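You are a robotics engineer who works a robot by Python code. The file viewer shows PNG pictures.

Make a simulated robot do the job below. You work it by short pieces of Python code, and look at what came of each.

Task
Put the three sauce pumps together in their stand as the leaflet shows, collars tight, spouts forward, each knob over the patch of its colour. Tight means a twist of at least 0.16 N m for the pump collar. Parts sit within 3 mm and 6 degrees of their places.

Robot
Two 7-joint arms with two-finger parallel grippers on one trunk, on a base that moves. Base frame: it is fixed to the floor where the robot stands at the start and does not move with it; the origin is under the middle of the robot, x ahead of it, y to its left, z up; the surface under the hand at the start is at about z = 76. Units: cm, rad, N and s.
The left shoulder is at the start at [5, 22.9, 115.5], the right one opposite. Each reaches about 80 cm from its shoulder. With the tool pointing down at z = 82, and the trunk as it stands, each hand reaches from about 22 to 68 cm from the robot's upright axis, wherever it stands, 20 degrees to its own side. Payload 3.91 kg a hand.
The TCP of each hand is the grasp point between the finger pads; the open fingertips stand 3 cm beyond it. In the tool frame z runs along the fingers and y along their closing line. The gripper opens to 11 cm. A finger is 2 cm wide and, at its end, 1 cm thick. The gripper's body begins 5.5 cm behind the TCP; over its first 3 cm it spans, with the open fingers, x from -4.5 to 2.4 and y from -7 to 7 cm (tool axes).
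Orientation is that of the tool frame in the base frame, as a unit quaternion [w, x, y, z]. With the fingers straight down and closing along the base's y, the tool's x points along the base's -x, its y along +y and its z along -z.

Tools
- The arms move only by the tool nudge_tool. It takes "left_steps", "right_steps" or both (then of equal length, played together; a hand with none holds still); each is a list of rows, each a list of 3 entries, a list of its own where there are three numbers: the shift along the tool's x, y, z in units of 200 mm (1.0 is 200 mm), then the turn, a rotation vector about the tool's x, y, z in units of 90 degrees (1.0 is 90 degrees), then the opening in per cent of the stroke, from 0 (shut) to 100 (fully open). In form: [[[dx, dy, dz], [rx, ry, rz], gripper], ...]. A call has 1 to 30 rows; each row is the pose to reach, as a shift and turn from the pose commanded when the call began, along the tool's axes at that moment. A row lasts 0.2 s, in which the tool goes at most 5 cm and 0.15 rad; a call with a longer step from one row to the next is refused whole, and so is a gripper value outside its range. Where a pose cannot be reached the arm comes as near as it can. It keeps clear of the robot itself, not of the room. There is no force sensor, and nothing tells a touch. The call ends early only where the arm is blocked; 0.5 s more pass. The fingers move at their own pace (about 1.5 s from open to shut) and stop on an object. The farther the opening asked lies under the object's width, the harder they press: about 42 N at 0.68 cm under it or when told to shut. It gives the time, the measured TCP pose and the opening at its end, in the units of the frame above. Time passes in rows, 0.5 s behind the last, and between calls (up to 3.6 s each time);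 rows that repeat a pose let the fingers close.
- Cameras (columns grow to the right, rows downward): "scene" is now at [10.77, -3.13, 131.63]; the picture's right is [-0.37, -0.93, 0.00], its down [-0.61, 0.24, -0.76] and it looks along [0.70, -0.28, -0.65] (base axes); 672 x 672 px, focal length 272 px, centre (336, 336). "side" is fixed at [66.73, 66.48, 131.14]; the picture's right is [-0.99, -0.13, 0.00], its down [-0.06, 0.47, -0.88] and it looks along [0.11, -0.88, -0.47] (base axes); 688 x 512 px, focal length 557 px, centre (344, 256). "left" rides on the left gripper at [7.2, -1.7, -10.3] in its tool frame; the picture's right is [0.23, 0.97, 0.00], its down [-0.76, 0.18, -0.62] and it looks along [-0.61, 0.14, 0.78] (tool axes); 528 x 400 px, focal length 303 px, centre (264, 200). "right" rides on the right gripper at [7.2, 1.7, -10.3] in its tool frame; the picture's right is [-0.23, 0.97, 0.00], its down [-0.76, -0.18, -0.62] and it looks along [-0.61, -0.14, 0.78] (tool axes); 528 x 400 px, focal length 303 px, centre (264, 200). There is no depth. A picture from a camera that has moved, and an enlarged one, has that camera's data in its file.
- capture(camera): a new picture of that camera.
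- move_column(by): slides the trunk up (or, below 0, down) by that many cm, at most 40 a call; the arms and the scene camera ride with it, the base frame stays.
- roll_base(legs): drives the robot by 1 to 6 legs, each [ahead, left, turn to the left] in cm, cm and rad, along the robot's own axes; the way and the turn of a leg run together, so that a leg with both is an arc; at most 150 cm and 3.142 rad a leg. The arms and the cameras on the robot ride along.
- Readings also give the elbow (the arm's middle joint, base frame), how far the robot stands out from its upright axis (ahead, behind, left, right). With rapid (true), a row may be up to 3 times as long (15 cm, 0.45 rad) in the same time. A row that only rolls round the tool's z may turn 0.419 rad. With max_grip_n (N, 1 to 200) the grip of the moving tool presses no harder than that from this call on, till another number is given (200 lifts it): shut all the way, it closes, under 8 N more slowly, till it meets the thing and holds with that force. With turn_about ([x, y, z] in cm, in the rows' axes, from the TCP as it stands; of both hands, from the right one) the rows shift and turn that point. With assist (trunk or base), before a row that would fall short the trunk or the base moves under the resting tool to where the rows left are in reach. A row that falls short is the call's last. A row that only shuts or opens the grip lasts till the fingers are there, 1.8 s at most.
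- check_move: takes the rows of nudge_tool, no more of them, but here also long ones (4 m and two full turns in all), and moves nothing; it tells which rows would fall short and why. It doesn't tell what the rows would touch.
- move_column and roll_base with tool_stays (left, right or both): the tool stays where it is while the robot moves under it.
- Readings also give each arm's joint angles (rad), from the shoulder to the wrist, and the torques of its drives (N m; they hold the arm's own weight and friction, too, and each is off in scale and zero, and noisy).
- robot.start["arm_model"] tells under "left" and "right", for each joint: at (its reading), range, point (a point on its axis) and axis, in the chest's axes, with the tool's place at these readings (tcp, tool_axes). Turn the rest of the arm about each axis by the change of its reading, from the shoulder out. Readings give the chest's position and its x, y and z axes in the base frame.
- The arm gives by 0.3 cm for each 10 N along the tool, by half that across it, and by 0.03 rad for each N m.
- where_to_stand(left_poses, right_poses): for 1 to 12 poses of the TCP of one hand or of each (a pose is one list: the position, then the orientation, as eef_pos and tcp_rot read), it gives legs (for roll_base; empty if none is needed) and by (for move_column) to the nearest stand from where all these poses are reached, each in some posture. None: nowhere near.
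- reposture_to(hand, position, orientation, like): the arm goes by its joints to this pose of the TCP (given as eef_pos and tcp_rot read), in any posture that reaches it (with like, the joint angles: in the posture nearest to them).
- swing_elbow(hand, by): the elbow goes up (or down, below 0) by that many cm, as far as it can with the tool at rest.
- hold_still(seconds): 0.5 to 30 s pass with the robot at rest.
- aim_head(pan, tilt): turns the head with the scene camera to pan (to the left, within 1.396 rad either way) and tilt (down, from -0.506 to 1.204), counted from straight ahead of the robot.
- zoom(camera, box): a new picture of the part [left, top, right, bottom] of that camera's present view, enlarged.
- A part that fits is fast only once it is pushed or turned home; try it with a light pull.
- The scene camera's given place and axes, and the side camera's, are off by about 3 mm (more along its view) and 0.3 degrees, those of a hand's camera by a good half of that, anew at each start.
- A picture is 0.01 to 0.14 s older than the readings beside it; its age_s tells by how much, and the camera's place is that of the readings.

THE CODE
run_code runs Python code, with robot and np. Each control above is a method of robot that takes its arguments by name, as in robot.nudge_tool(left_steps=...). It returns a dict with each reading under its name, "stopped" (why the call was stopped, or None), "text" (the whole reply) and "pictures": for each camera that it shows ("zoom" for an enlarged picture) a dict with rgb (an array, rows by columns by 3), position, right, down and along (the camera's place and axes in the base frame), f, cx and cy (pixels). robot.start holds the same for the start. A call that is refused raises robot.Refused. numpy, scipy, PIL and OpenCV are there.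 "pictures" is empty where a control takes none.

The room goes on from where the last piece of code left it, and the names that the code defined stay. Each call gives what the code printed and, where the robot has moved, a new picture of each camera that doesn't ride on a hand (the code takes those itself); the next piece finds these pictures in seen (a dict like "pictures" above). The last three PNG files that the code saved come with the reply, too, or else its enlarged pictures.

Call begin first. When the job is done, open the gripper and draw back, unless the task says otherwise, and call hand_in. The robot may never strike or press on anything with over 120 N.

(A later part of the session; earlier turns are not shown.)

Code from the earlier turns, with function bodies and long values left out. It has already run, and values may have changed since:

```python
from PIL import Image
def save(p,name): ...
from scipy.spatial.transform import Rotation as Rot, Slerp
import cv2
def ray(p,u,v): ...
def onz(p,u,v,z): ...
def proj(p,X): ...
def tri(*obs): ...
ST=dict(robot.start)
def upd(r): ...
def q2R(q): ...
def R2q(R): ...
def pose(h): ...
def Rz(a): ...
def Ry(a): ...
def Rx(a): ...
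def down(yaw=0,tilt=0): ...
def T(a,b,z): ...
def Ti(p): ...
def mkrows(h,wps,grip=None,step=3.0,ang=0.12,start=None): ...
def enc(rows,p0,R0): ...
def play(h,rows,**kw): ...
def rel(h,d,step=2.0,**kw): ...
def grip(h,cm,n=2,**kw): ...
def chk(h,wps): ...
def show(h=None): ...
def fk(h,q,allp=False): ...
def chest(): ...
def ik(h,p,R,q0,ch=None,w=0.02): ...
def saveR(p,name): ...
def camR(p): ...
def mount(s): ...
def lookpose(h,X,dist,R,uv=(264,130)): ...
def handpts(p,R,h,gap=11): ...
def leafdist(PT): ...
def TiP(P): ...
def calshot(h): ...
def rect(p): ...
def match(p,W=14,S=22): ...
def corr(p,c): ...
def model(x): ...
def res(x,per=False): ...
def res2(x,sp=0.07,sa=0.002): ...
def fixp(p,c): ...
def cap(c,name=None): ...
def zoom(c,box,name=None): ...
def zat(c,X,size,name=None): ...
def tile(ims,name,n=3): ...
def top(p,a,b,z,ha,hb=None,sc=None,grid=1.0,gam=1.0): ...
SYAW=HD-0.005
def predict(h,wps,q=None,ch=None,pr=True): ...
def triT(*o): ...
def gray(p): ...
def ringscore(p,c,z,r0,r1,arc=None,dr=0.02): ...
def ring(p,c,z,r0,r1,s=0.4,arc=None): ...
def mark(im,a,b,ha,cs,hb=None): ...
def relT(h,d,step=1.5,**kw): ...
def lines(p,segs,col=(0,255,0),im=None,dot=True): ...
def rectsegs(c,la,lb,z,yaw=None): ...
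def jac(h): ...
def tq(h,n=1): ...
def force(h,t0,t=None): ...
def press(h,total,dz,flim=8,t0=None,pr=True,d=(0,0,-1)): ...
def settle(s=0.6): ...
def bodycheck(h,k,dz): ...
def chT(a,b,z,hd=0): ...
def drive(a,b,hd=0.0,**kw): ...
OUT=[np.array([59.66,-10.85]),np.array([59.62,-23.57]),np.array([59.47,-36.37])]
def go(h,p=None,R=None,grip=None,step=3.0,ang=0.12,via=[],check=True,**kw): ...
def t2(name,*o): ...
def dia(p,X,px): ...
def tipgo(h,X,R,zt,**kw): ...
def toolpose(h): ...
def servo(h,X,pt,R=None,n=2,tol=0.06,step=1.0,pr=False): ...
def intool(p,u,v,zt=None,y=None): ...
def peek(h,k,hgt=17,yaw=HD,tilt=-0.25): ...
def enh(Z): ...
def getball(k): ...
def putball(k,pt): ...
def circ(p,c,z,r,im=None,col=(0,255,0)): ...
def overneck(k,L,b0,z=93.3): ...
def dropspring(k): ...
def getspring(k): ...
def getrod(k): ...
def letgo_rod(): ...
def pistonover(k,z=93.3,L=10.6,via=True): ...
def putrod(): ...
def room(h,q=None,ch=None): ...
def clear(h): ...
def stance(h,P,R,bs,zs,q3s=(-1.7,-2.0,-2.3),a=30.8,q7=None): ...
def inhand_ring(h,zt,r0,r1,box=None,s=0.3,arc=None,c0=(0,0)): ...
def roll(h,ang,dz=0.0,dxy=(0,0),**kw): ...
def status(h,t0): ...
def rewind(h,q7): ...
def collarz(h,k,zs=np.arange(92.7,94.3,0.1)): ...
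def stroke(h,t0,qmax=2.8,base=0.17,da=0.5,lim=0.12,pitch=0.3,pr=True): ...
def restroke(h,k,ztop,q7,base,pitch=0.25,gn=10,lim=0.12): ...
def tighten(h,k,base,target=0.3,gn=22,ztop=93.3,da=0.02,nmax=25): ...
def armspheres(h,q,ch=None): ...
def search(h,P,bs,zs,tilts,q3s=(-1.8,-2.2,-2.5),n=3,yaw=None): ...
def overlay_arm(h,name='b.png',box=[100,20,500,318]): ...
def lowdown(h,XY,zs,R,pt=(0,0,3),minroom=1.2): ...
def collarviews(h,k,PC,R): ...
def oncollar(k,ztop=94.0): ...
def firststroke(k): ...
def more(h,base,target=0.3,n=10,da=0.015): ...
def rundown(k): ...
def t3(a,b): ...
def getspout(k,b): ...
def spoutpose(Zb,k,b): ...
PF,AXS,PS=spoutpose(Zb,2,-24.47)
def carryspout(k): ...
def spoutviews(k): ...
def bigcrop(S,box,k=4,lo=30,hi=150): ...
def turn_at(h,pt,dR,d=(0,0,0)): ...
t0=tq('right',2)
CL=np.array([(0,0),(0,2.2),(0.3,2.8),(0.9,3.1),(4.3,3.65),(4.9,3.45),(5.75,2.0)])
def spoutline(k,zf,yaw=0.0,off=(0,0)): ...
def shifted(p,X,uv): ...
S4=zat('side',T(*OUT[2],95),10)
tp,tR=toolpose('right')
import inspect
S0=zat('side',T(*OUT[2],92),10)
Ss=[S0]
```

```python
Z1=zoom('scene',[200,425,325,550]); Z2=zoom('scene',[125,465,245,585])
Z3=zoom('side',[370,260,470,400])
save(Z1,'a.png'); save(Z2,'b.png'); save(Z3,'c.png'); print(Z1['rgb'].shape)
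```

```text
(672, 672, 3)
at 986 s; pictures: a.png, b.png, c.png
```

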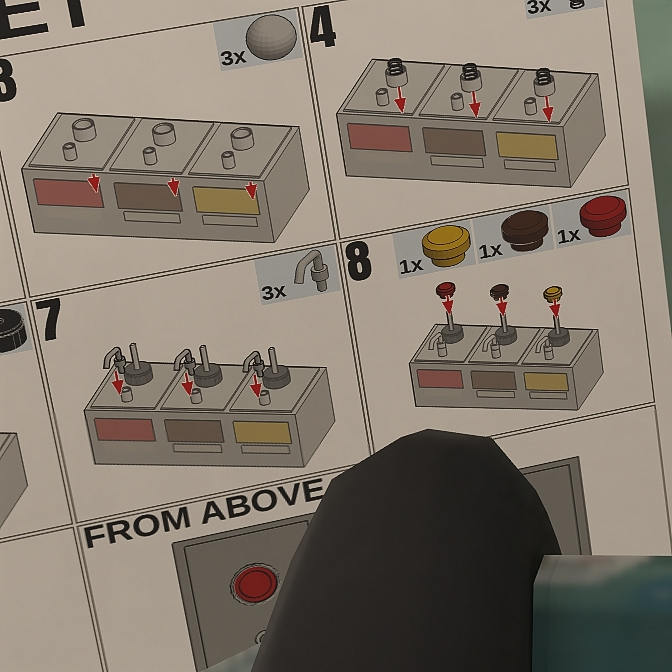

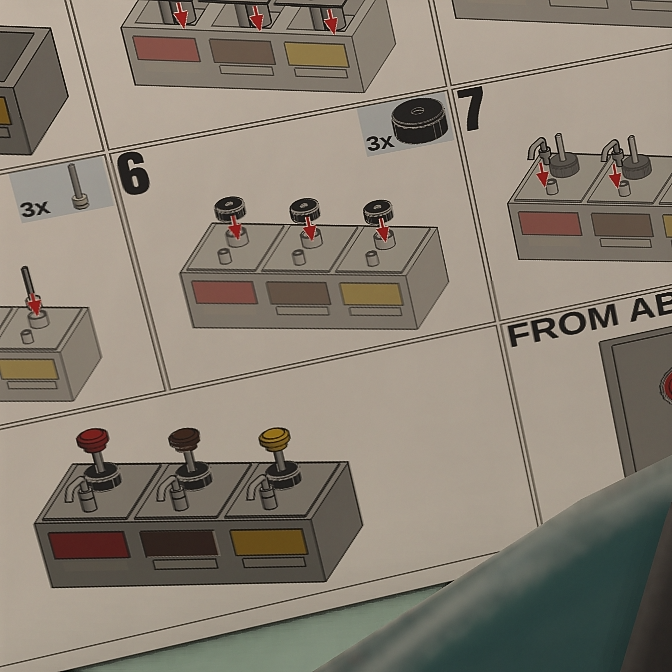

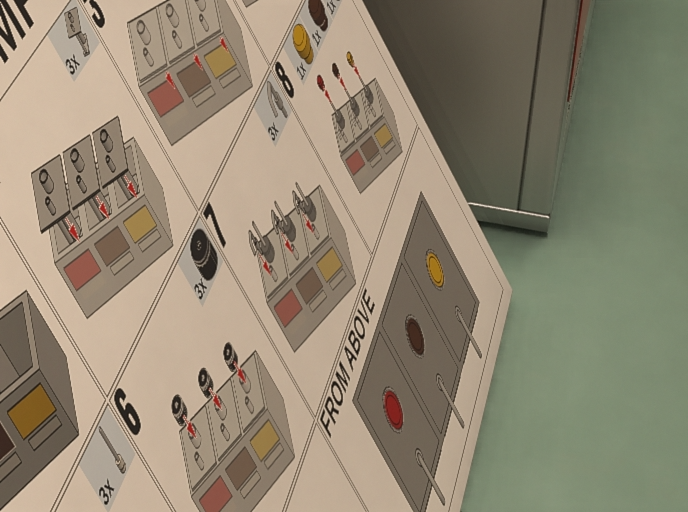

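```python
Ss=[]
d,F=press('right',1.0,0.1,flim=5,t0=t0); Ss.append(zat('side',T(*OUT[2],92),10))
d,F=press('right',1.6,0.2,flim=42,t0=t0); settle(1.0); status('right',t0); Ss.append(zat('side',T(*OUT[2],92),10))
print('---- unload')
for i in range(14):
    relT('right',[0,0,0.3 if F[2]>15 else 0.12],step=1.0); F=status('right',t0)
    if F[2]<-7 or pose('right')[0][2]>98.1: break
Ss.append(zat('side',T(*OUT[2],92),10))
tile([bigcrop(s,[280,150,430,320],k=3.4) for s in Ss],'a.png')
```

```text
0.10 [ 59.6  -36.38  98.19] [-1.24  0.06  1.82 -0.01 -0.3  -0.02]
0.20 [ 59.74 -36.28  98.  ] [-0.89  0.04  1.69 -0.01 -0.2  -0.02]
0.30 [ 59.51 -36.33  97.99] [-0.89  0.22  1.73 -0.05 -0.22 -0.01]
0.40 [ 59.71 -36.31  97.91] [-0.82  0.33  1.36 -0.05 -0.22 -0.01]
0.50 [ 59.71 -36.31  97.91] [-1.08 -0.26  5.04  0.   -0.16  0.03]
0.20 [ 59.72 -36.28  97.91] [-1.77 -0.91 10.28 -0.05 -0.1   0.02]
0.40 [ 59.73 -36.27  97.91] [-2.65 -1.41 14.76 -0.13 -0.03  0.01]
0.60 [ 59.74 -36.26  97.9 ] [-4.27 -2.14 20.35 -0.25 -0.16 -0.  ]
0.80 [ 59.74 -36.26  97.9 ] [-4.79 -2.62 24.15 -0.22 -0.09  0.05]
1.00 [ 59.74 -36.25  97.9 ] [-6.1  -3.82 31.75 -0.29 -0.06  0.05]
1.20 [ 59.73 -36.22  97.7 ] [-5.51 -4.28 32.98 -0.26  0.12  0.  ]
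1.40 [ 59.85 -36.29  97.55] [-5.45 -4.55 33.29 -0.21  0.12  0.01]
1.60 [ 59.87 -36.3   97.53] [-6.06 -3.2  37.45 -0.27  0.09  0.03]
q7 0.46  tau7 0.04 pos [ 59.88 -36.3   97.52] F [-4.21 -2.86 35.73] gap 0.83
---- unload
q7 0.46  tau7 0.04 pos [ 59.87 -36.3   97.52] F [-2.62 -1.92 29.19] gap 0.83
q7 0.46  tau7 0.07 pos [ 59.86 -36.3   97.52] F [ 1.57 -1.99 19.37] gap 0.83
q7 0.46  tau7 0.11 pos [ 59.85 -36.31  97.52] F [ 3.47  0.77 10.34] gap 0.83
q7 0.46  tau7 0.11 pos [ 59.84 -36.3   97.53] F [ 4.05 -0.63  6.14] gap 0.83
q7 0.47  tau7 0.12 pos [ 59.83 -36.31  97.53] F [ 4.08 -0.32  3.75] gap 0.83
q7 0.46  tau7 0.08 pos [ 59.81 -36.33  97.44] F [-0.96  1.34  2.95] gap 0.83
q7 0.46  tau7 0.14 pos [ 59.8  -36.33  97.45] F [ 3.72  1.11 -2.85] gap 0.83
q7 0.46  tau7 0.14 pos [ 59.77 -36.32  97.67] F [ 3.37  1.02 -2.39] gap 0.83
q7 0.46  tau7 0.12 pos [ 59.77 -36.4   97.88] F [ 3.12  1.05 -1.94] gap 0.83
q7 0.46  tau7 0.13 pos [ 59.68 -36.44  97.92] F [ 3.03  0.71 -1.79] gap 0.83
q7 0.46  tau7 0.11 pos [ 59.85 -36.28  97.99] F [ 2.99  0.82 -1.68] gap 0.83
q7 0.47  tau7 0.10 pos [ 59.76 -36.35  98.21] F [ 3.31  0.83 -2.41] gap 0.83
at 998 s; pictures: scene, side, a.png
```

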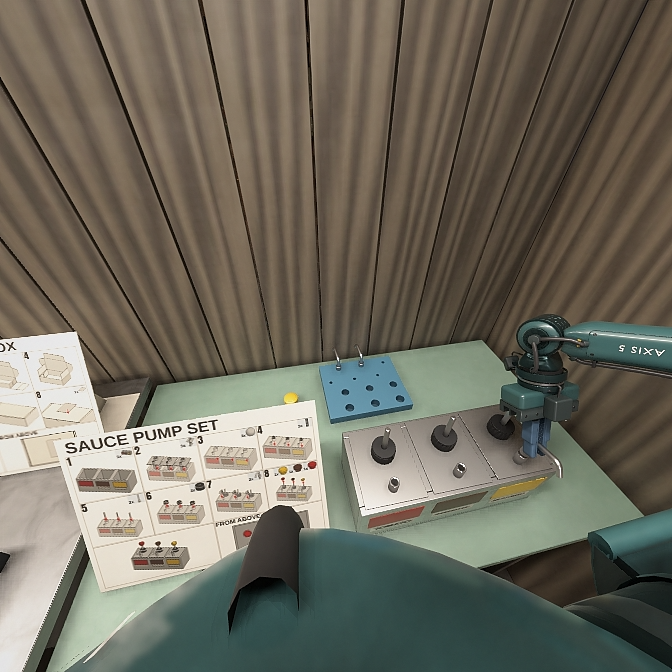

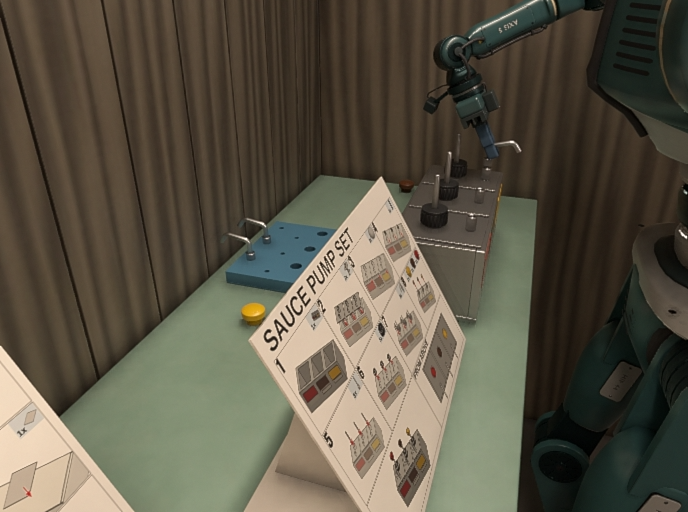

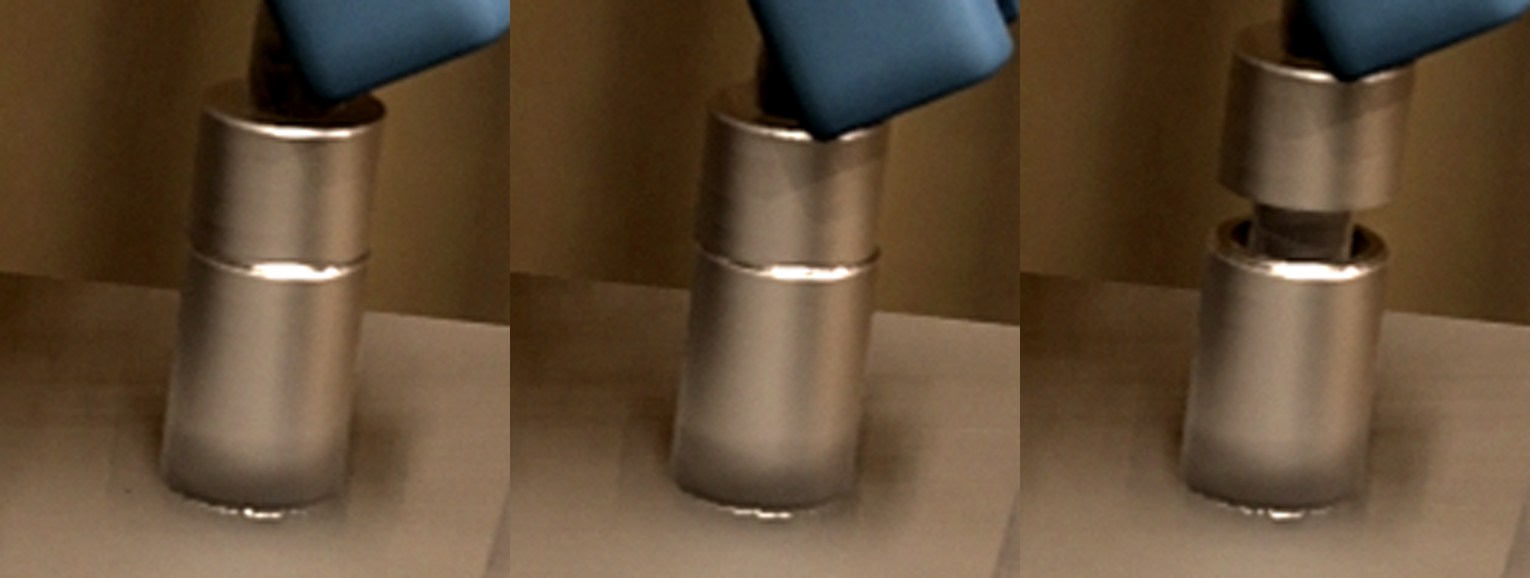

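```python
d,F=press('right',1.4,0.15,flim=5,t0=t0,pr=False); status('right',t0)
tp,tR=toolpose('right'); PV=tR.T@(T(59.3,-36.32,93)-tp); R_fw=pose('right')[1].copy(); print(PV)
for i in range(5):
    turn_at('right',PV,Rz(-0.12)); F=force('right',t0); print(i,Ti(pose('right')[0]),F,'tau7',ST['right_joint torques'][6]); clear('right')
    if room('right')[2]<3: break
S1=zat('side',T(*OUT[2],92),10)
for i in range(8):
    relT('right',[0,0,0.12],step=1.0); F=status('right',t0)
    if pose('right')[0][2]>97.9: break
S2=zat('side',T(*OUT[2],92),10)
tile([bigcrop(s,[280,150,430,320],k=3.4) for s in (S1,S2)],'a.png')
```

```text
q7 0.46  tau7 0.11 pos [ 59.84 -36.36  97.53] F [-0.63 -0.39  7.43] gap 0.83
[ 1.72 -0.09  4.19]
0 [ 59.86 -36.35  97.52] [-0.08 -1.42  9.45 -0.18 -0.15  0.13] tau7 0.14
right room rods/leaflet/wall [ 5.12 34.7  13.13] hand-leaflet 31.6
1 [ 59.87 -36.37  97.52] [-0.34 -0.13  8.75 -0.18  0.06  0.14] tau7 0.14
right room rods/leaflet/wall [ 5.23 35.46 13.02] hand-leaflet 32.2
2 [ 59.67 -36.38  97.58] [ 2.55  1.04  8.42 -0.35  0.41  0.22] tau7 0.07
right room rods/leaflet/wall [ 5.37 36.43 12.78] hand-leaflet 32.5
3 [ 59.72 -36.51  97.47] [ 1.66  0.9   8.87 -0.31  0.41  0.31] tau7 0.15
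right room rods/leaflet/wall [ 5.52 37.14 12.68] hand-leaflet 32.5
4 [ 59.68 -36.54  97.47] [ 0.91 -0.37  9.95 -0.34 -0.12  0.17] tau7 0.15
right room rods/leaflet/wall [ 5.76 37.94 12.5 ] hand-leaflet 32.6
q7 0.83  tau7 0.08 pos [ 59.68 -36.55  97.47] F [5.51 1.24 3.83] gap 0.83
q7 0.84  tau7 0.11 pos [ 59.59 -36.44  97.46] F [ 5.57  0.38 -0.1 ] gap 0.83
q7 0.83  tau7 0.08 pos [ 59.75 -36.51  97.49] F [ 3.02  2.79 -0.01] gap 0.83
q7 0.83  tau7 0.11 pos [ 59.69 -36.61  97.71] F [2.23 1.72 0.36] gap 0.83
q7 0.84  tau7 0.15 pos [ 59.55 -36.5   97.8 ] F [ 6.57  0.9  -0.95] gap 0.83
q7 0.84  tau7 0.17 pos [ 59.55 -36.51  97.95] F [1.61 0.92 0.47] gap 0.83
at 1006 s; pictures: scene, side, a.png
```

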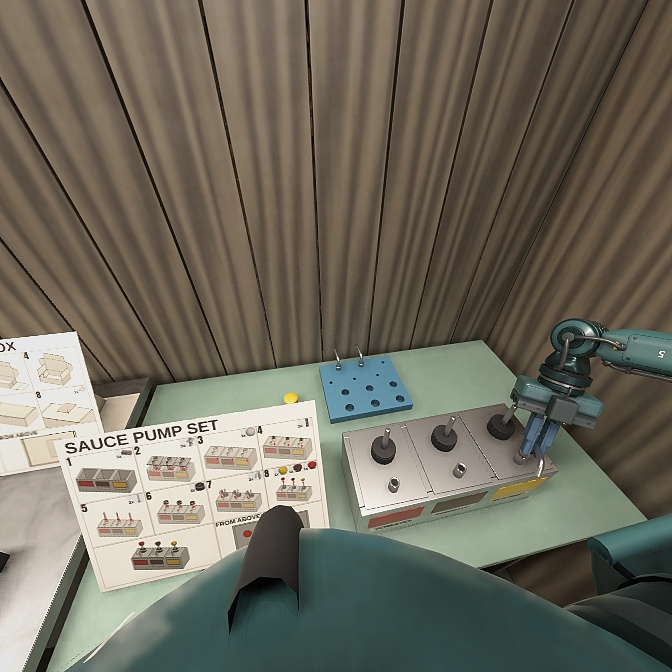

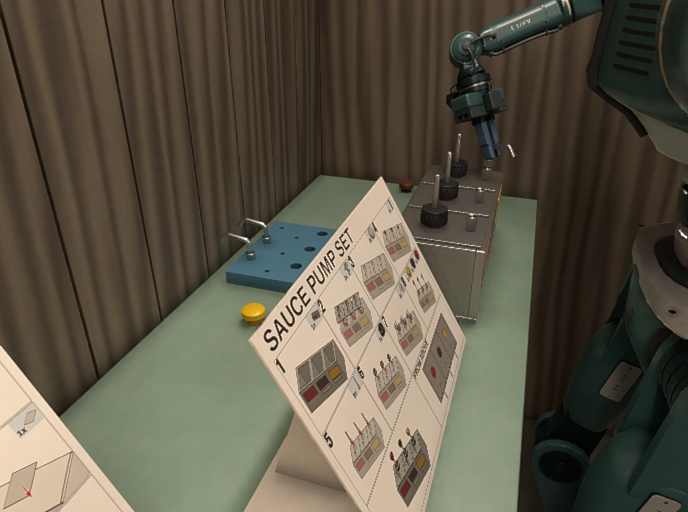

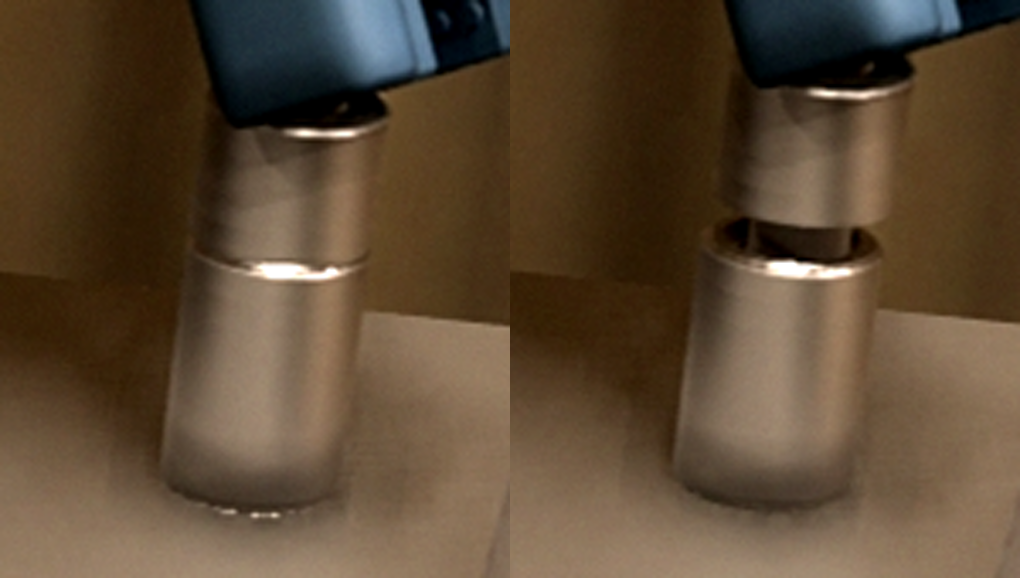

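```python
p,R=pose('right'); print(Rot.from_matrix(R_fw@R.T).as_rotvec())
for i in range(5): turn_at('right',PV,Rz(0.12))
p,R=pose('right'); print(Rot.from_matrix(R_fw@R.T).as_rotvec()); status('right',t0)
d,F=press('right',1.2,0.15,flim=6,t0=t0); show('right')
OUT[2]=np.array([59.33,-36.33])
C=zat('scene',T(*(OUT[2]+[-3,0]),96),14); S=zat('side',T(*(OUT[2]+[-2,0]),95),10); H=cap('right')
print(CL)
tile([lines(C,spoutline(2,94.2)),lines(S,spoutline(2,94.2))],'a.png'); save(H,'b.png')
```

```text
[-0.   0.   0.6]
[0.   0.   0.01]
q7 0.47  tau7 0.07 pos [ 59.79 -36.29  98.03] F [ 2.16  0.18 -0.18] gap 0.83
0.15 [ 59.65 -36.36  97.82] [ 1.38  0.88  0.63 -0.18  0.22  0.09]
0.30 [ 59.61 -36.34  97.63] [ 2.28  1.12  0.18 -0.22  0.43  0.1 ]
0.45 [ 59.68 -36.31  97.49] [ 2.17  1.05  0.37 -0.2   0.4   0.08]
0.60 [ 59.69 -36.31  97.47] [ 1.35  0.9   3.6  -0.26  0.26  0.14]
0.75 [ 59.69 -36.3   97.47] [ 1.16 -0.18  9.35 -0.21  0.4   0.12]
right p [ 52.23 -46.4   97.47] T [ 59.69 -36.3   97.47] yaw 2.949 z-axis [-0.46  0.09 -0.88] gap 0.83 q [1.628, 1.365, -2.072, 1.852, -1.45, 1.574, 0.469] elbow T [ 43.96 -48.14 127.  ]
base [31.6, -0.6, -0.176] chest [31.33, -0.73, 127.49] out [46.4, 29.5, 51.8, 59.1] t 1011.5
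[[0.   0.  ]
 [0.   2.2 ]
 [0.3  2.8 ]
 [0.9  3.1 ]
 [4.3  3.65]
 [4.9  3.45]
 [5.75 2.  ]]
at 1012 s; pictures: scene, side, a.png, b.png
```

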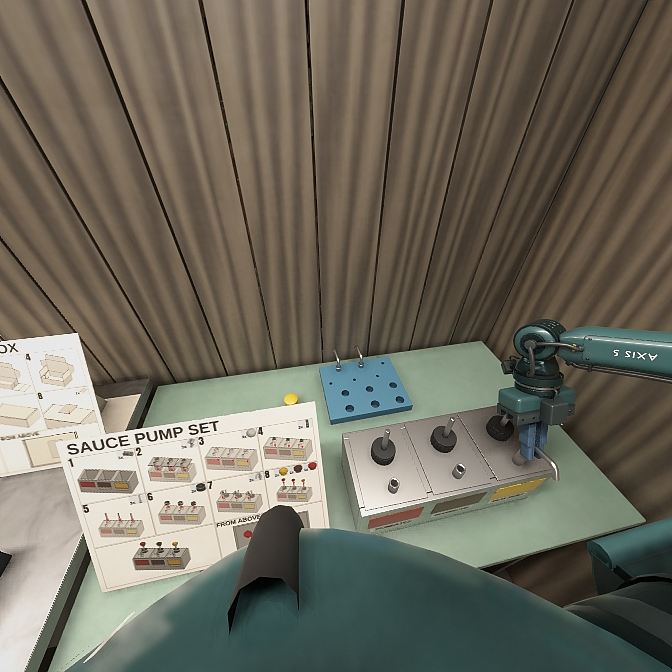

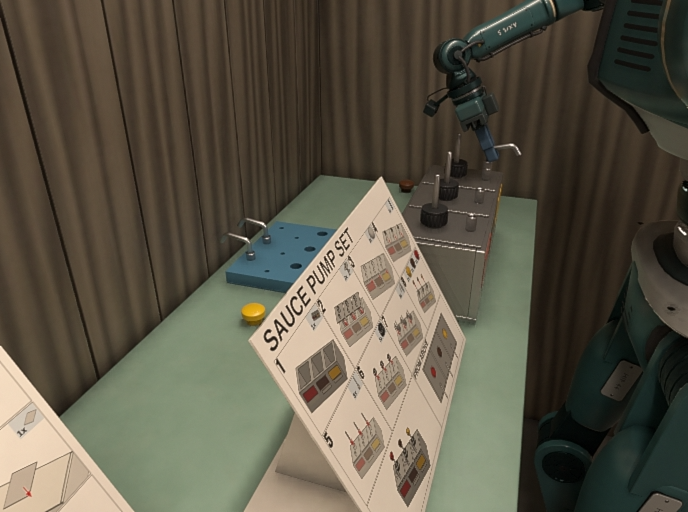

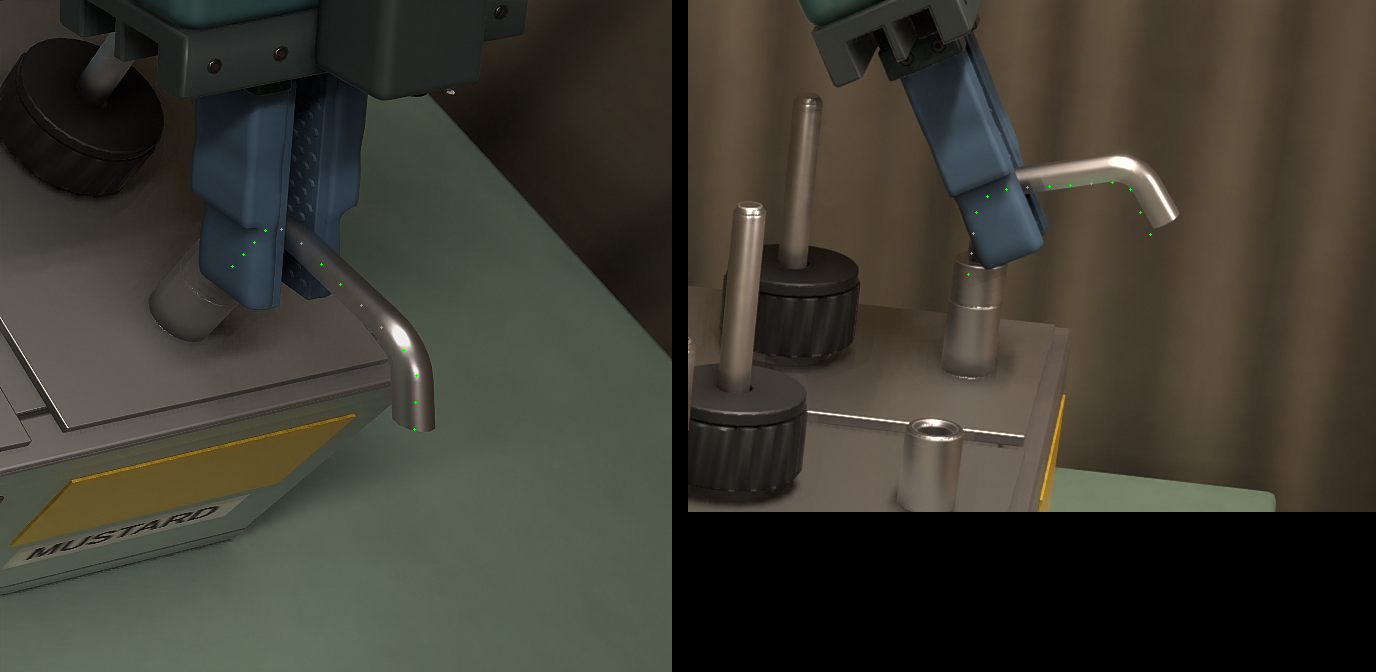

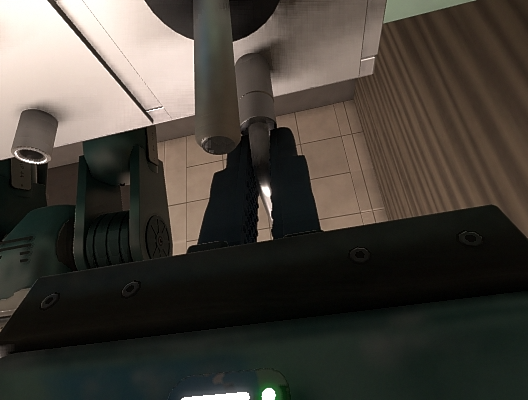

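```python
relT('right',[0,0,0.25],step=1.0); status('right',t0)
print(grip('right',3.0,n=2)); status('right',t0)
relT('right',[0,0,4],step=1.0); relT('right',[0,0,5],step=2.5); settle(); show('right')
C=zat('scene',T(*(OUT[2]+[-3,0]),96),14); S=zat('side',T(*(OUT[2]+[-2,0]),95),10); H=cap('right')
tile([lines(C,spoutline(2,94.2)),lines(S,spoutline(2,94.2))],'a.png'); save(lines(H,spoutline(2,94.2)) if False else H,'b.png')
```

```text
q7 0.47  tau7 0.06 pos [ 59.68 -36.3   97.47] F [ 5.3   1.55 -2.38] gap 0.83
3.04
q7 0.47  tau7 0.10 pos [ 59.69 -36.3   97.43] F [ 4.63  1.91 -2.24] gap 3.04
right p [ 52.2  -46.31 106.48] T [ 59.65 -36.22 106.48] yaw 2.955 z-axis [-0.46  0.09 -0.88] gap 3.04 q [1.768, 1.452, -1.918, 1.941, -1.367, 1.85, 0.51] elbow T [ 41.24 -48.59 128.01]
base [31.6, -0.59, -0.176] chest [31.37, -0.78, 127.47] out [46.5, 29.5, 51.8, 59.6] t 1015.7
at 1016 s; pictures: scene, side, a.png, b.png
```

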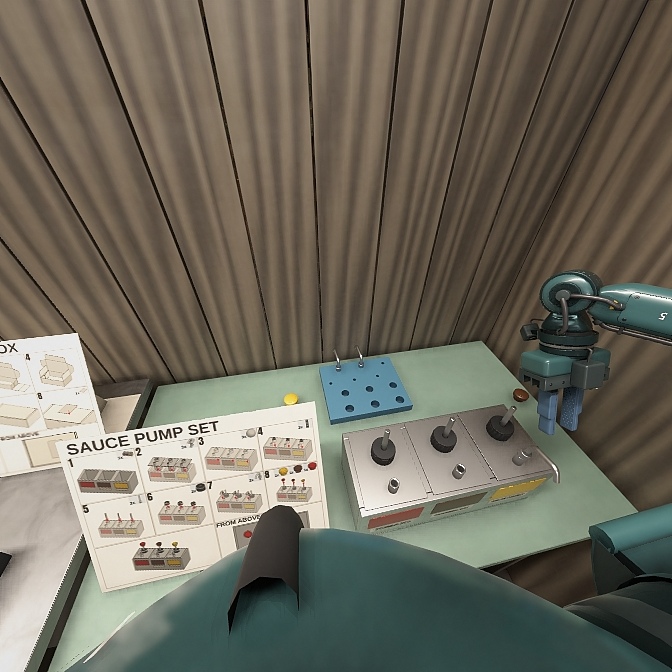

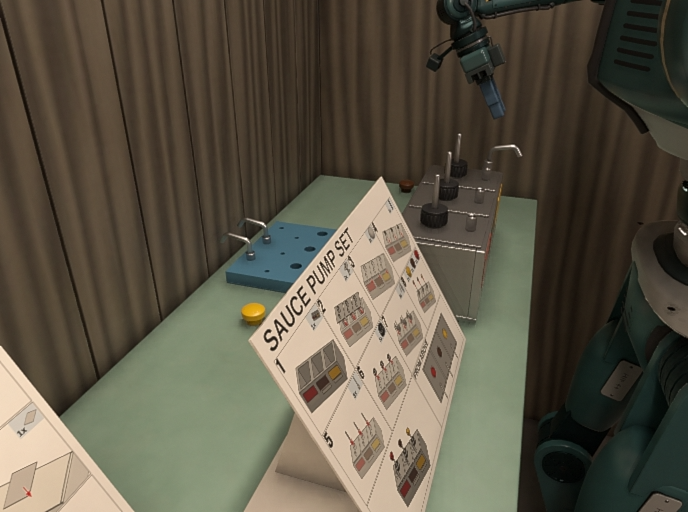

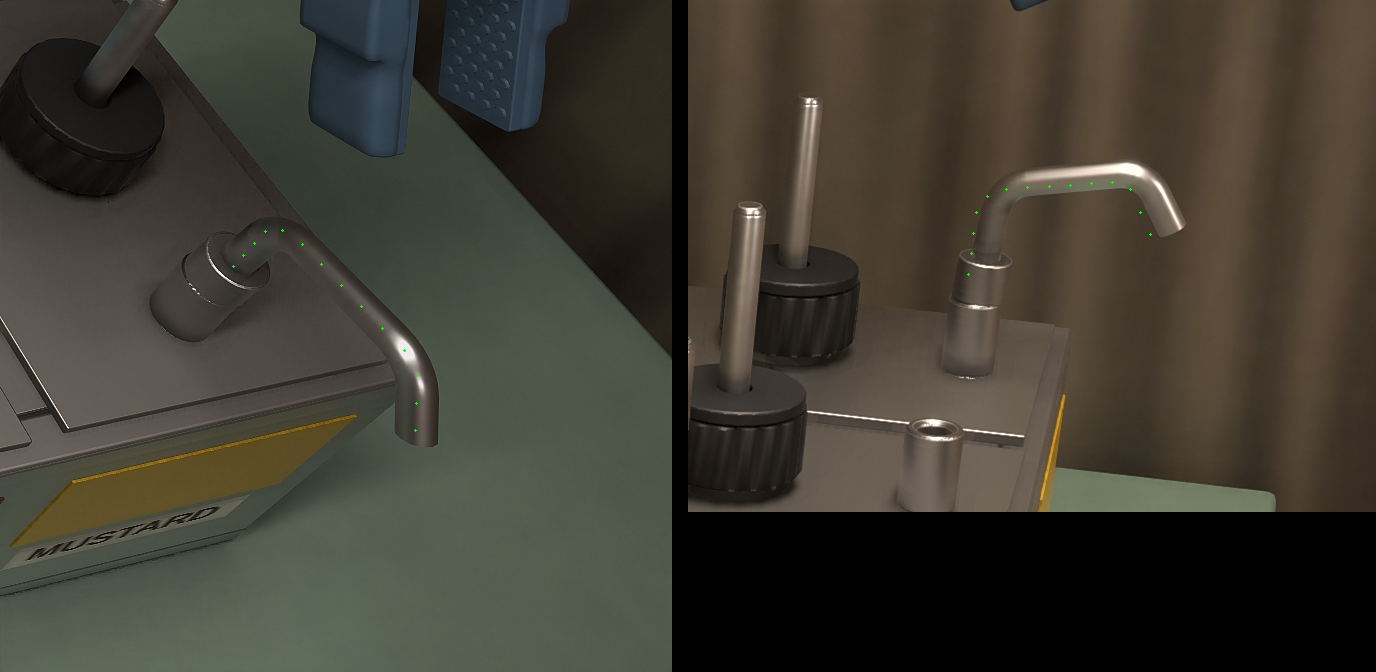

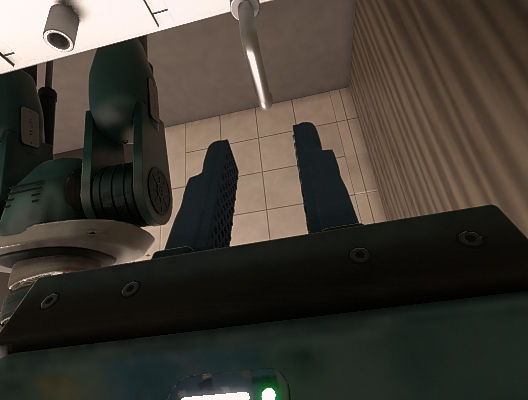

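```python
S=zat('side',T(*(OUT[2]+[-2,0]),95),10)
im=S['rgb'].astype(np.uint8)
box=[240,140,520,400]
B=bigcrop(S,box,k=4,lo=20,hi=200)
def bl(B,S,box,k,A,C,col):
    u=(proj(S,np.array([A,C]))-box[:2])*k; cv2.line(B,tuple(u[0].astype(int).tolist()),tuple(u[1].astype(int).tolist()),col,1)
o=OUT[2]+[-0.3,0]
for da in (-0.9,0,0.9): bl(B,S,np.array(box),4,T(o[0]+da,o[1],90.3),T(o[0]+da,o[1],97),(0,255,0))
Image.fromarray(B).save('a.png')
print(proj(S,T(o[0],o[1],92.8)),proj(S,T(o[0],o[1],96.8)),proj(S,T(o[0]-4,o[1],96.8)))
```

```text
[284.82 314.31] [298.96 201.73] [420.62 212.67]
at 1016 s; pictures: a.png
```

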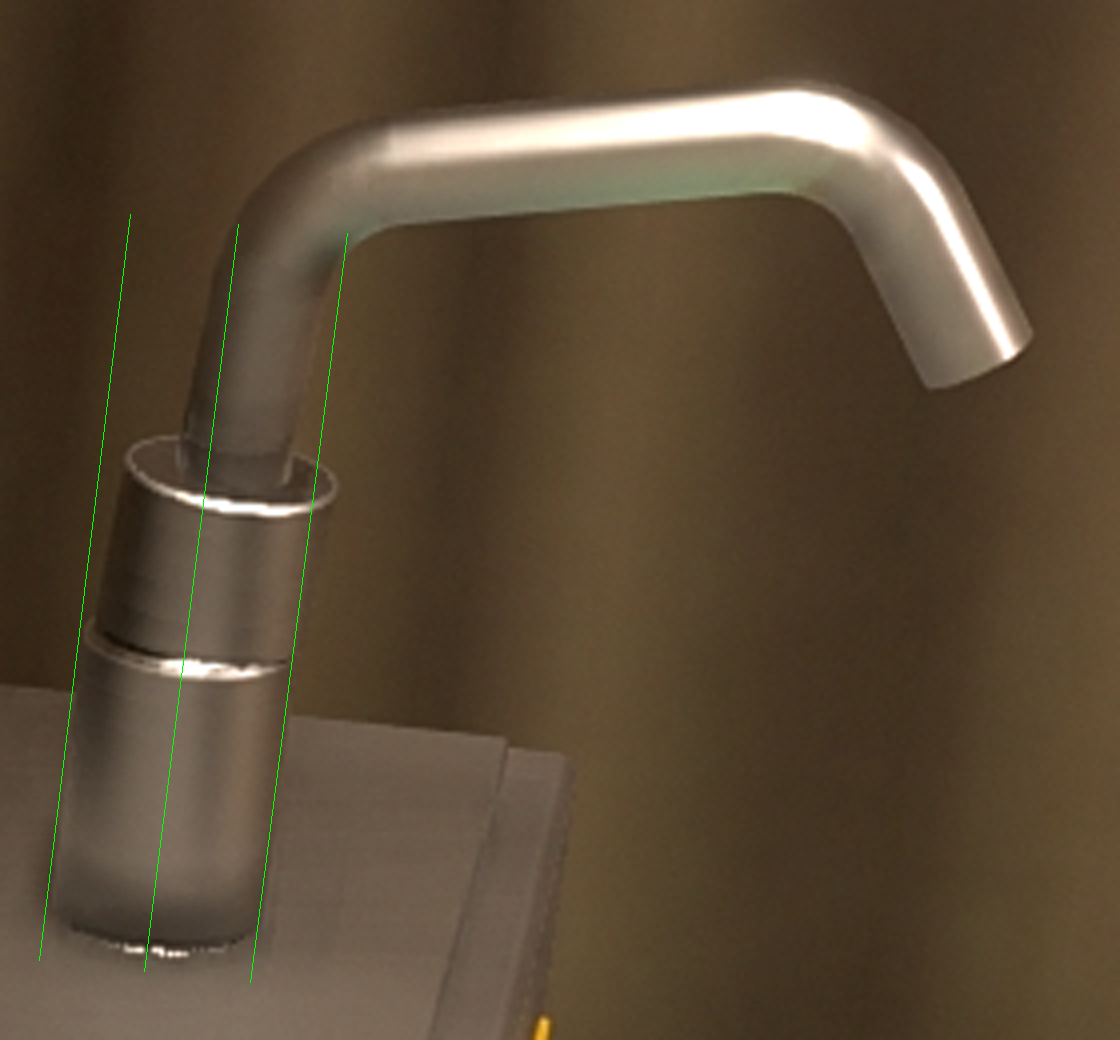

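```python
print(PF,AXS); TL=np.arctan2(AXS[0],AXS[2])+0.033; print(TL)
PB=PF+1.4*np.array([np.sin(TL),0,np.cos(TL)])
R2=down(SYAW-np.pi,TL-0.07); RO=down(SYAW-np.pi,TL)
X=np.array([*OUT[2],92.85])+[-0.09,0,0]
go('right',T(*(X+[0,0,5]))-R2@PB,R2,step=2)
print(servo('right',X+[0,0,1.5],PB,R2,n=2)); print(servo('right',X,PB,R2,n=3)); show('right')
S=zat('side',T(*(OUT[2]+[-2,0]),95),10); C=zat('scene',T(*(OUT[2]+[-3,0]),96),14); H=cap('right')
tile([C,S,H],'a.png',n=2)
```

```text
[ 1.3  -0.01  3.28] [0.44 0.   0.9 ]
0.49022888015192756
[ 0.06 -0.05 -0.1 ]
[-0.01 -0.04  0.  ]
right p [ 51.8  -46.39  97.66] T [ 59.27 -36.37  97.66] yaw 2.955 z-axis [-0.4   0.08 -0.92] gap 3.04 q [1.583, 1.44, -1.993, 1.929, -1.515, 1.55, 0.482] elbow T [ 41.85 -48.59 126.74]
base [31.6, -0.59, -0.176] chest [31.37, -0.78, 127.47] out [46.5, 29.5, 51.8, 59.6] t 1020.0
at 1020 s; pictures: scene, side, a.png
```

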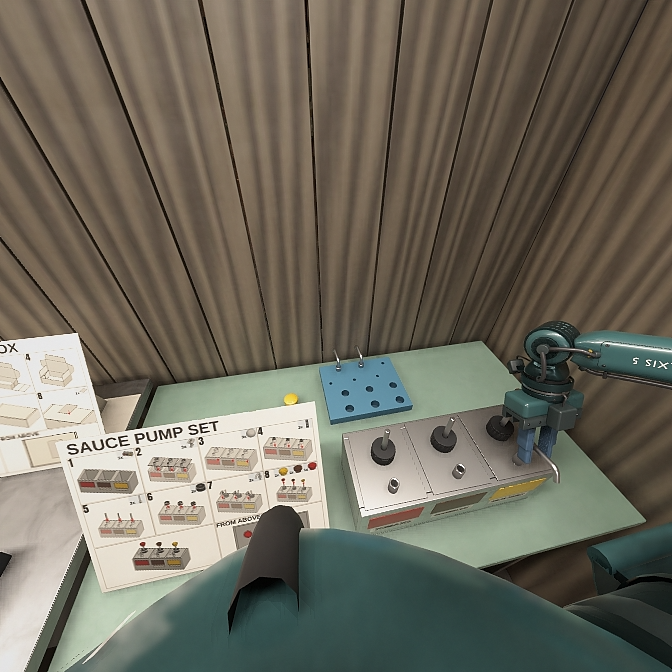

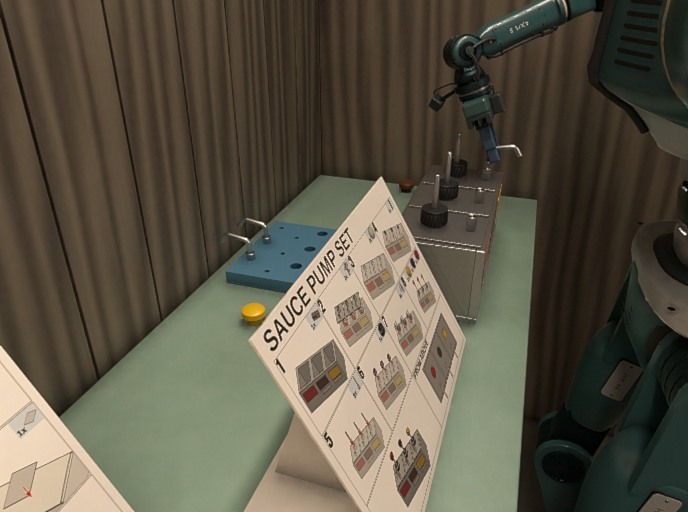

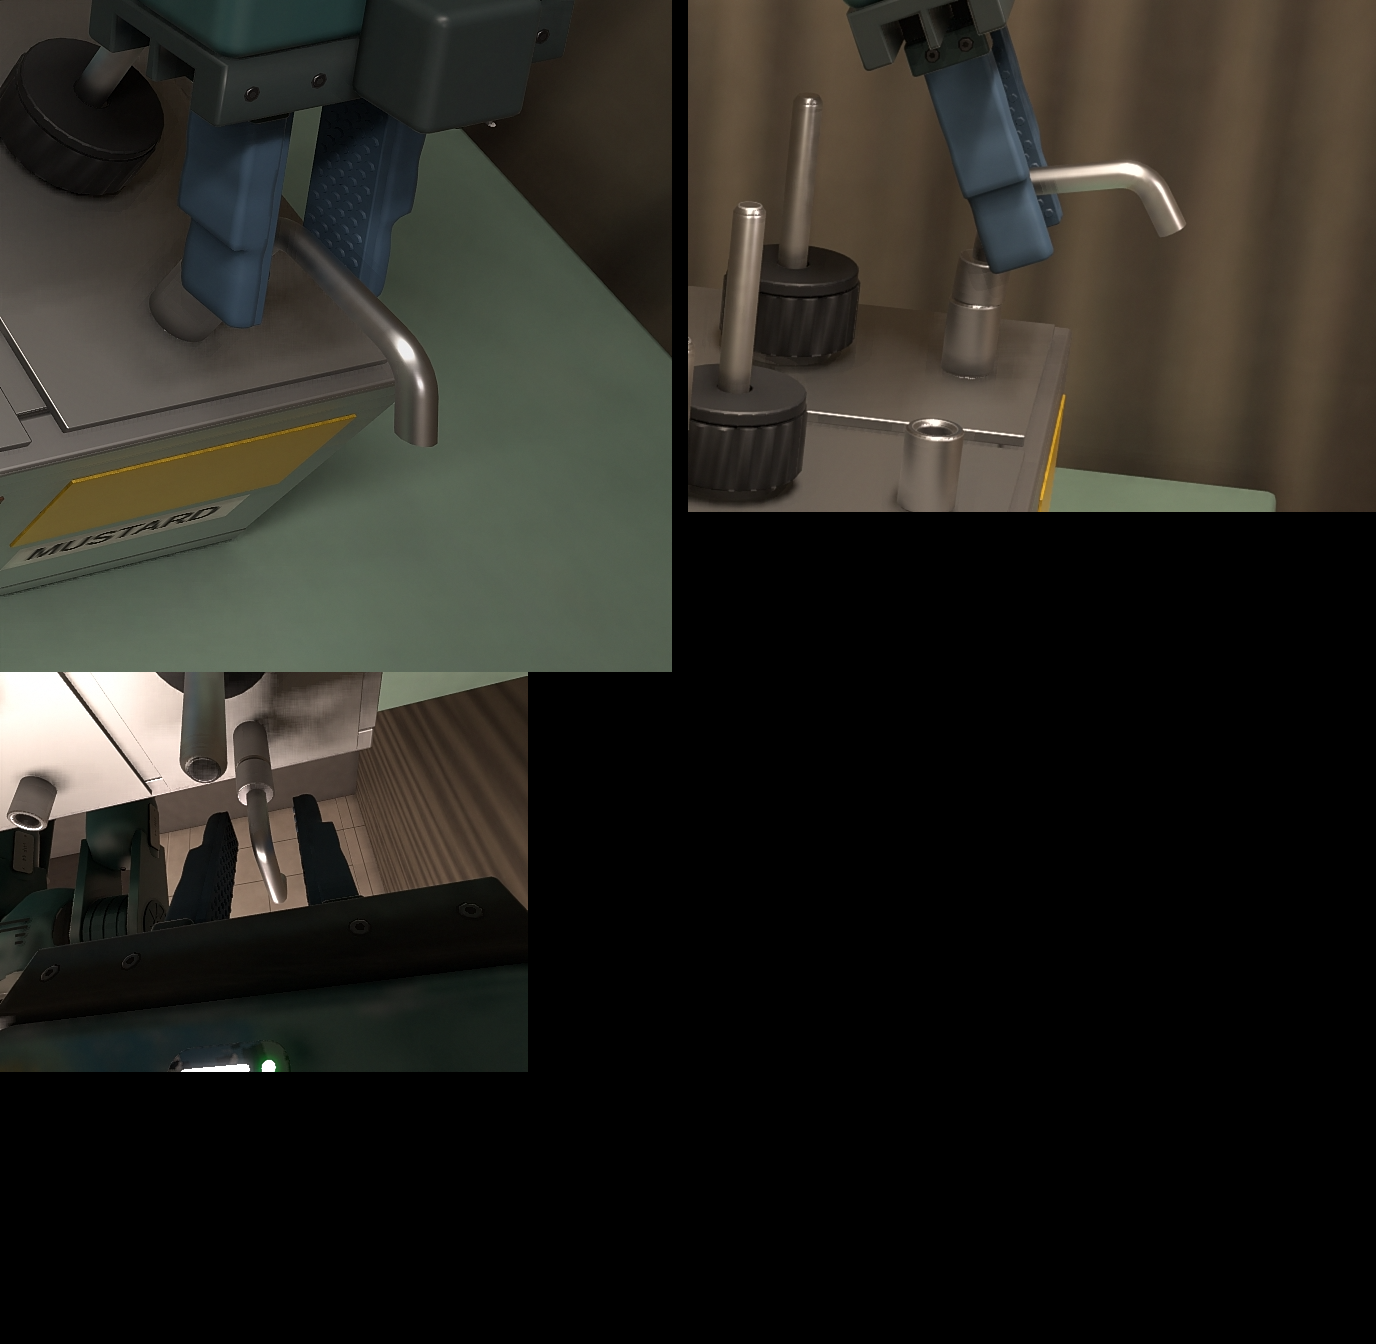

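```python
def spoutlean(k,name=None):
    S=zat('side',T(*(OUT[k]+[-2,0]),95),10); o=OUT[k]+[-0.35,0]; c=proj(S,T(*o,94)); box=np.array([c[0]-60,c[1]-130,c[0]+70,c[1]+130]).astype(int)
    B=bigcrop(S,box,k=3,lo=20,hi=190)
    for da in (-0.9,0.9): bl(B,S,box,3,T(o[0]+da,o[1],90.3),T(o[0]+da,o[1],97),(0,255,0))
    return B
t0=tq('right')
print(grip('right',0,n=3,max_grip_n=25)); status('right',t0); B0=spoutlean(2)
relT('right',[0,0,0.3],step=1); turn_at('right',PB,RO@pose('right')[1].T,d=(0.1,0,0)); status('right',t0); B1=spoutlean(2)
relT('right',[0.1,0,0],step=1); d,F=press('right',0.9,0.15,flim=6,t0=t0); B2=spoutlean(2); show('right')
tile([B0,B1,B2],'a.png')
```

```text
0.88
q7 0.48  tau7 0.10 pos [ 59.28 -36.37  97.66] F [ 1.89  0.22 -0.47] gap 0.88
q7 0.47  tau7 0.12 pos [ 59.73 -36.25  98.05] F [ 1.89 -0.56 -2.26] gap 0.88
0.15 [ 59.8  -36.42  97.95] [-1.72  0.59  0.08 -0.12  0.23 -0.03]
0.30 [ 59.67 -36.29  97.7 ] [-2.53  0.8   0.18 -0.07  0.22 -0.03]
0.45 [ 59.67 -36.28  97.69] [-3.52  0.05  5.94 -0.08  0.2  -0.01]
0.60 [ 59.67 -36.27  97.69] [-4.03 -0.41  8.93 -0.09  0.21 -0.03]
right p [ 52.21 -46.37  97.69] T [ 59.67 -36.27  97.69] yaw 2.956 z-axis [-0.47  0.09 -0.88] gap 0.88 q [1.571, 1.365, -2.012, 1.847, -1.463, 1.585, 0.466] elbow T [ 44.26 -47.96 127.17]
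base [31.6, -0.59, -0.176] chest [31.04, -0.7, 127.79] out [46.4, 29.5, 51.9, 59.1] t 1025.2
at 1025 s; pictures: scene, side, a.png
```

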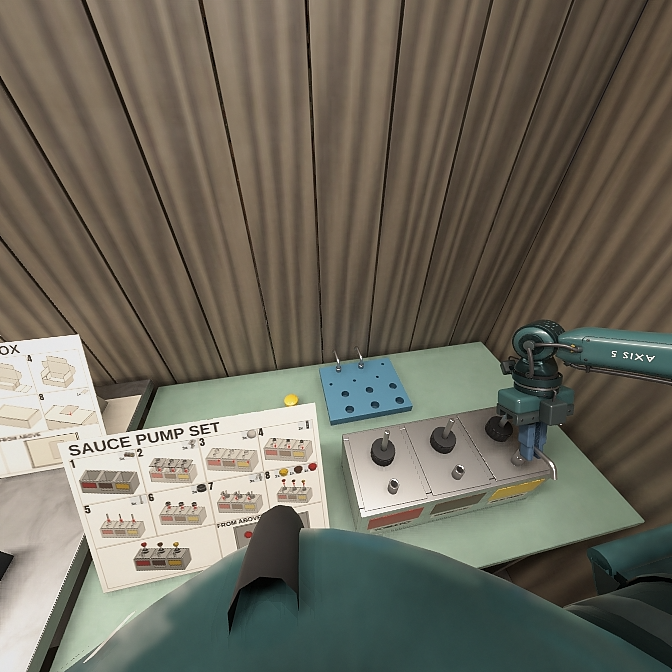

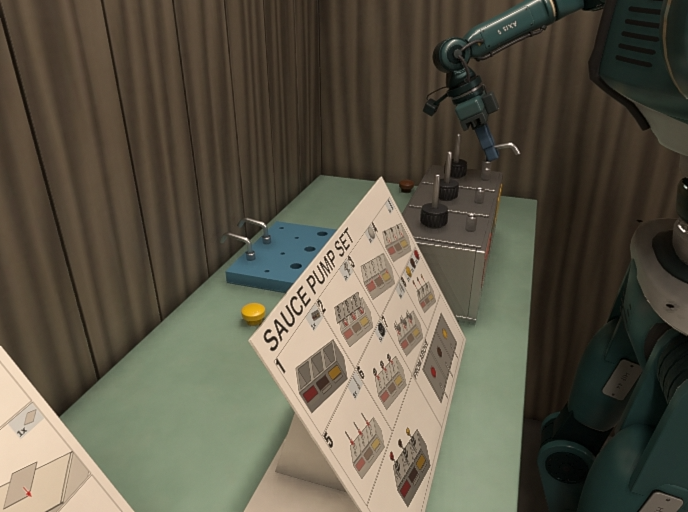

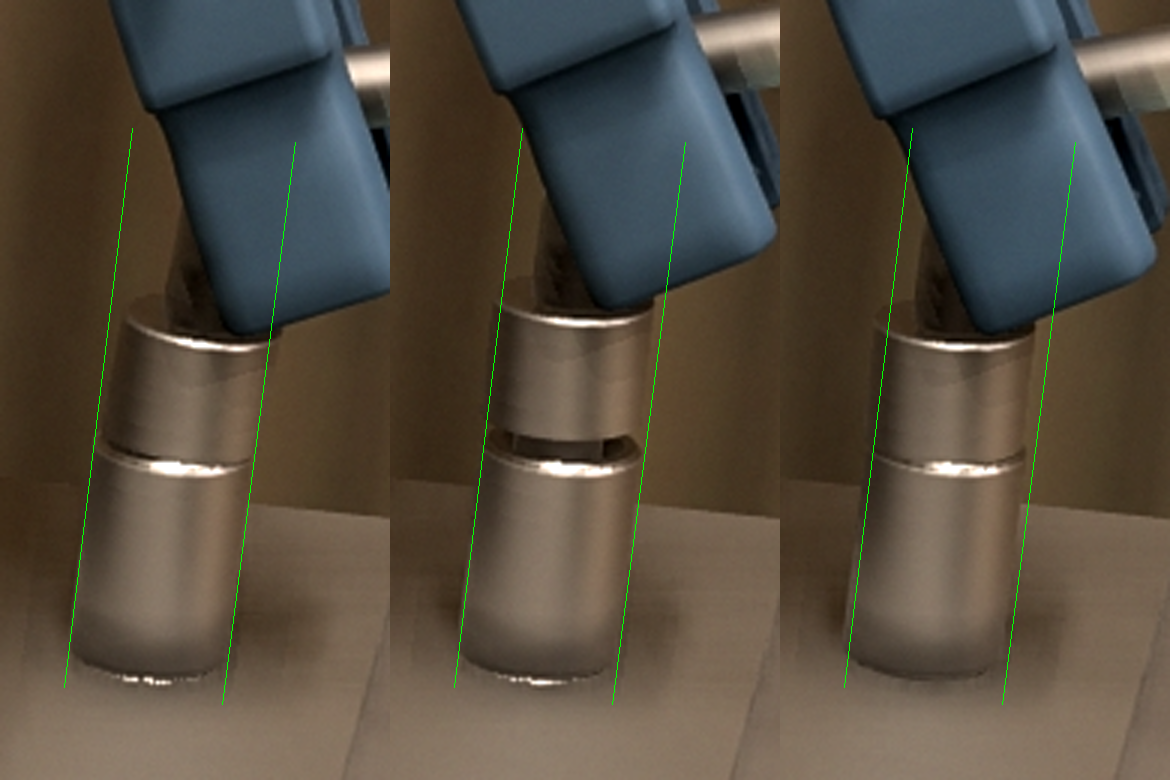

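```python
relT('right',[0,0,0.15],step=1.0); status('right',t0); B0=spoutlean(2)
print(grip('right',3.0,n=2)); 
relT('right',[0,0,4],step=1.0); relT('right',[0,0,5],step=2.5); settle(); B1=spoutlean(2); settle(15); B2=spoutlean(2)
tile([B0,B1,B2],'a.png')
C=zat('scene',T(*(OUT[2]+[-3,0]),96),14); S=zat('side',T(*(OUT[2]+[-2,0]),95),10)
tile([lines(C,spoutline(2,94.2)),lines(S,spoutline(2,94.2))],'b.png')
```

```text
q7 0.47  tau7 0.11 pos [ 59.67 -36.27  97.69] F [0.54 0.41 1.21] gap 0.88
2.96
at 1044 s; pictures: scene, side, a.png, b.png
```

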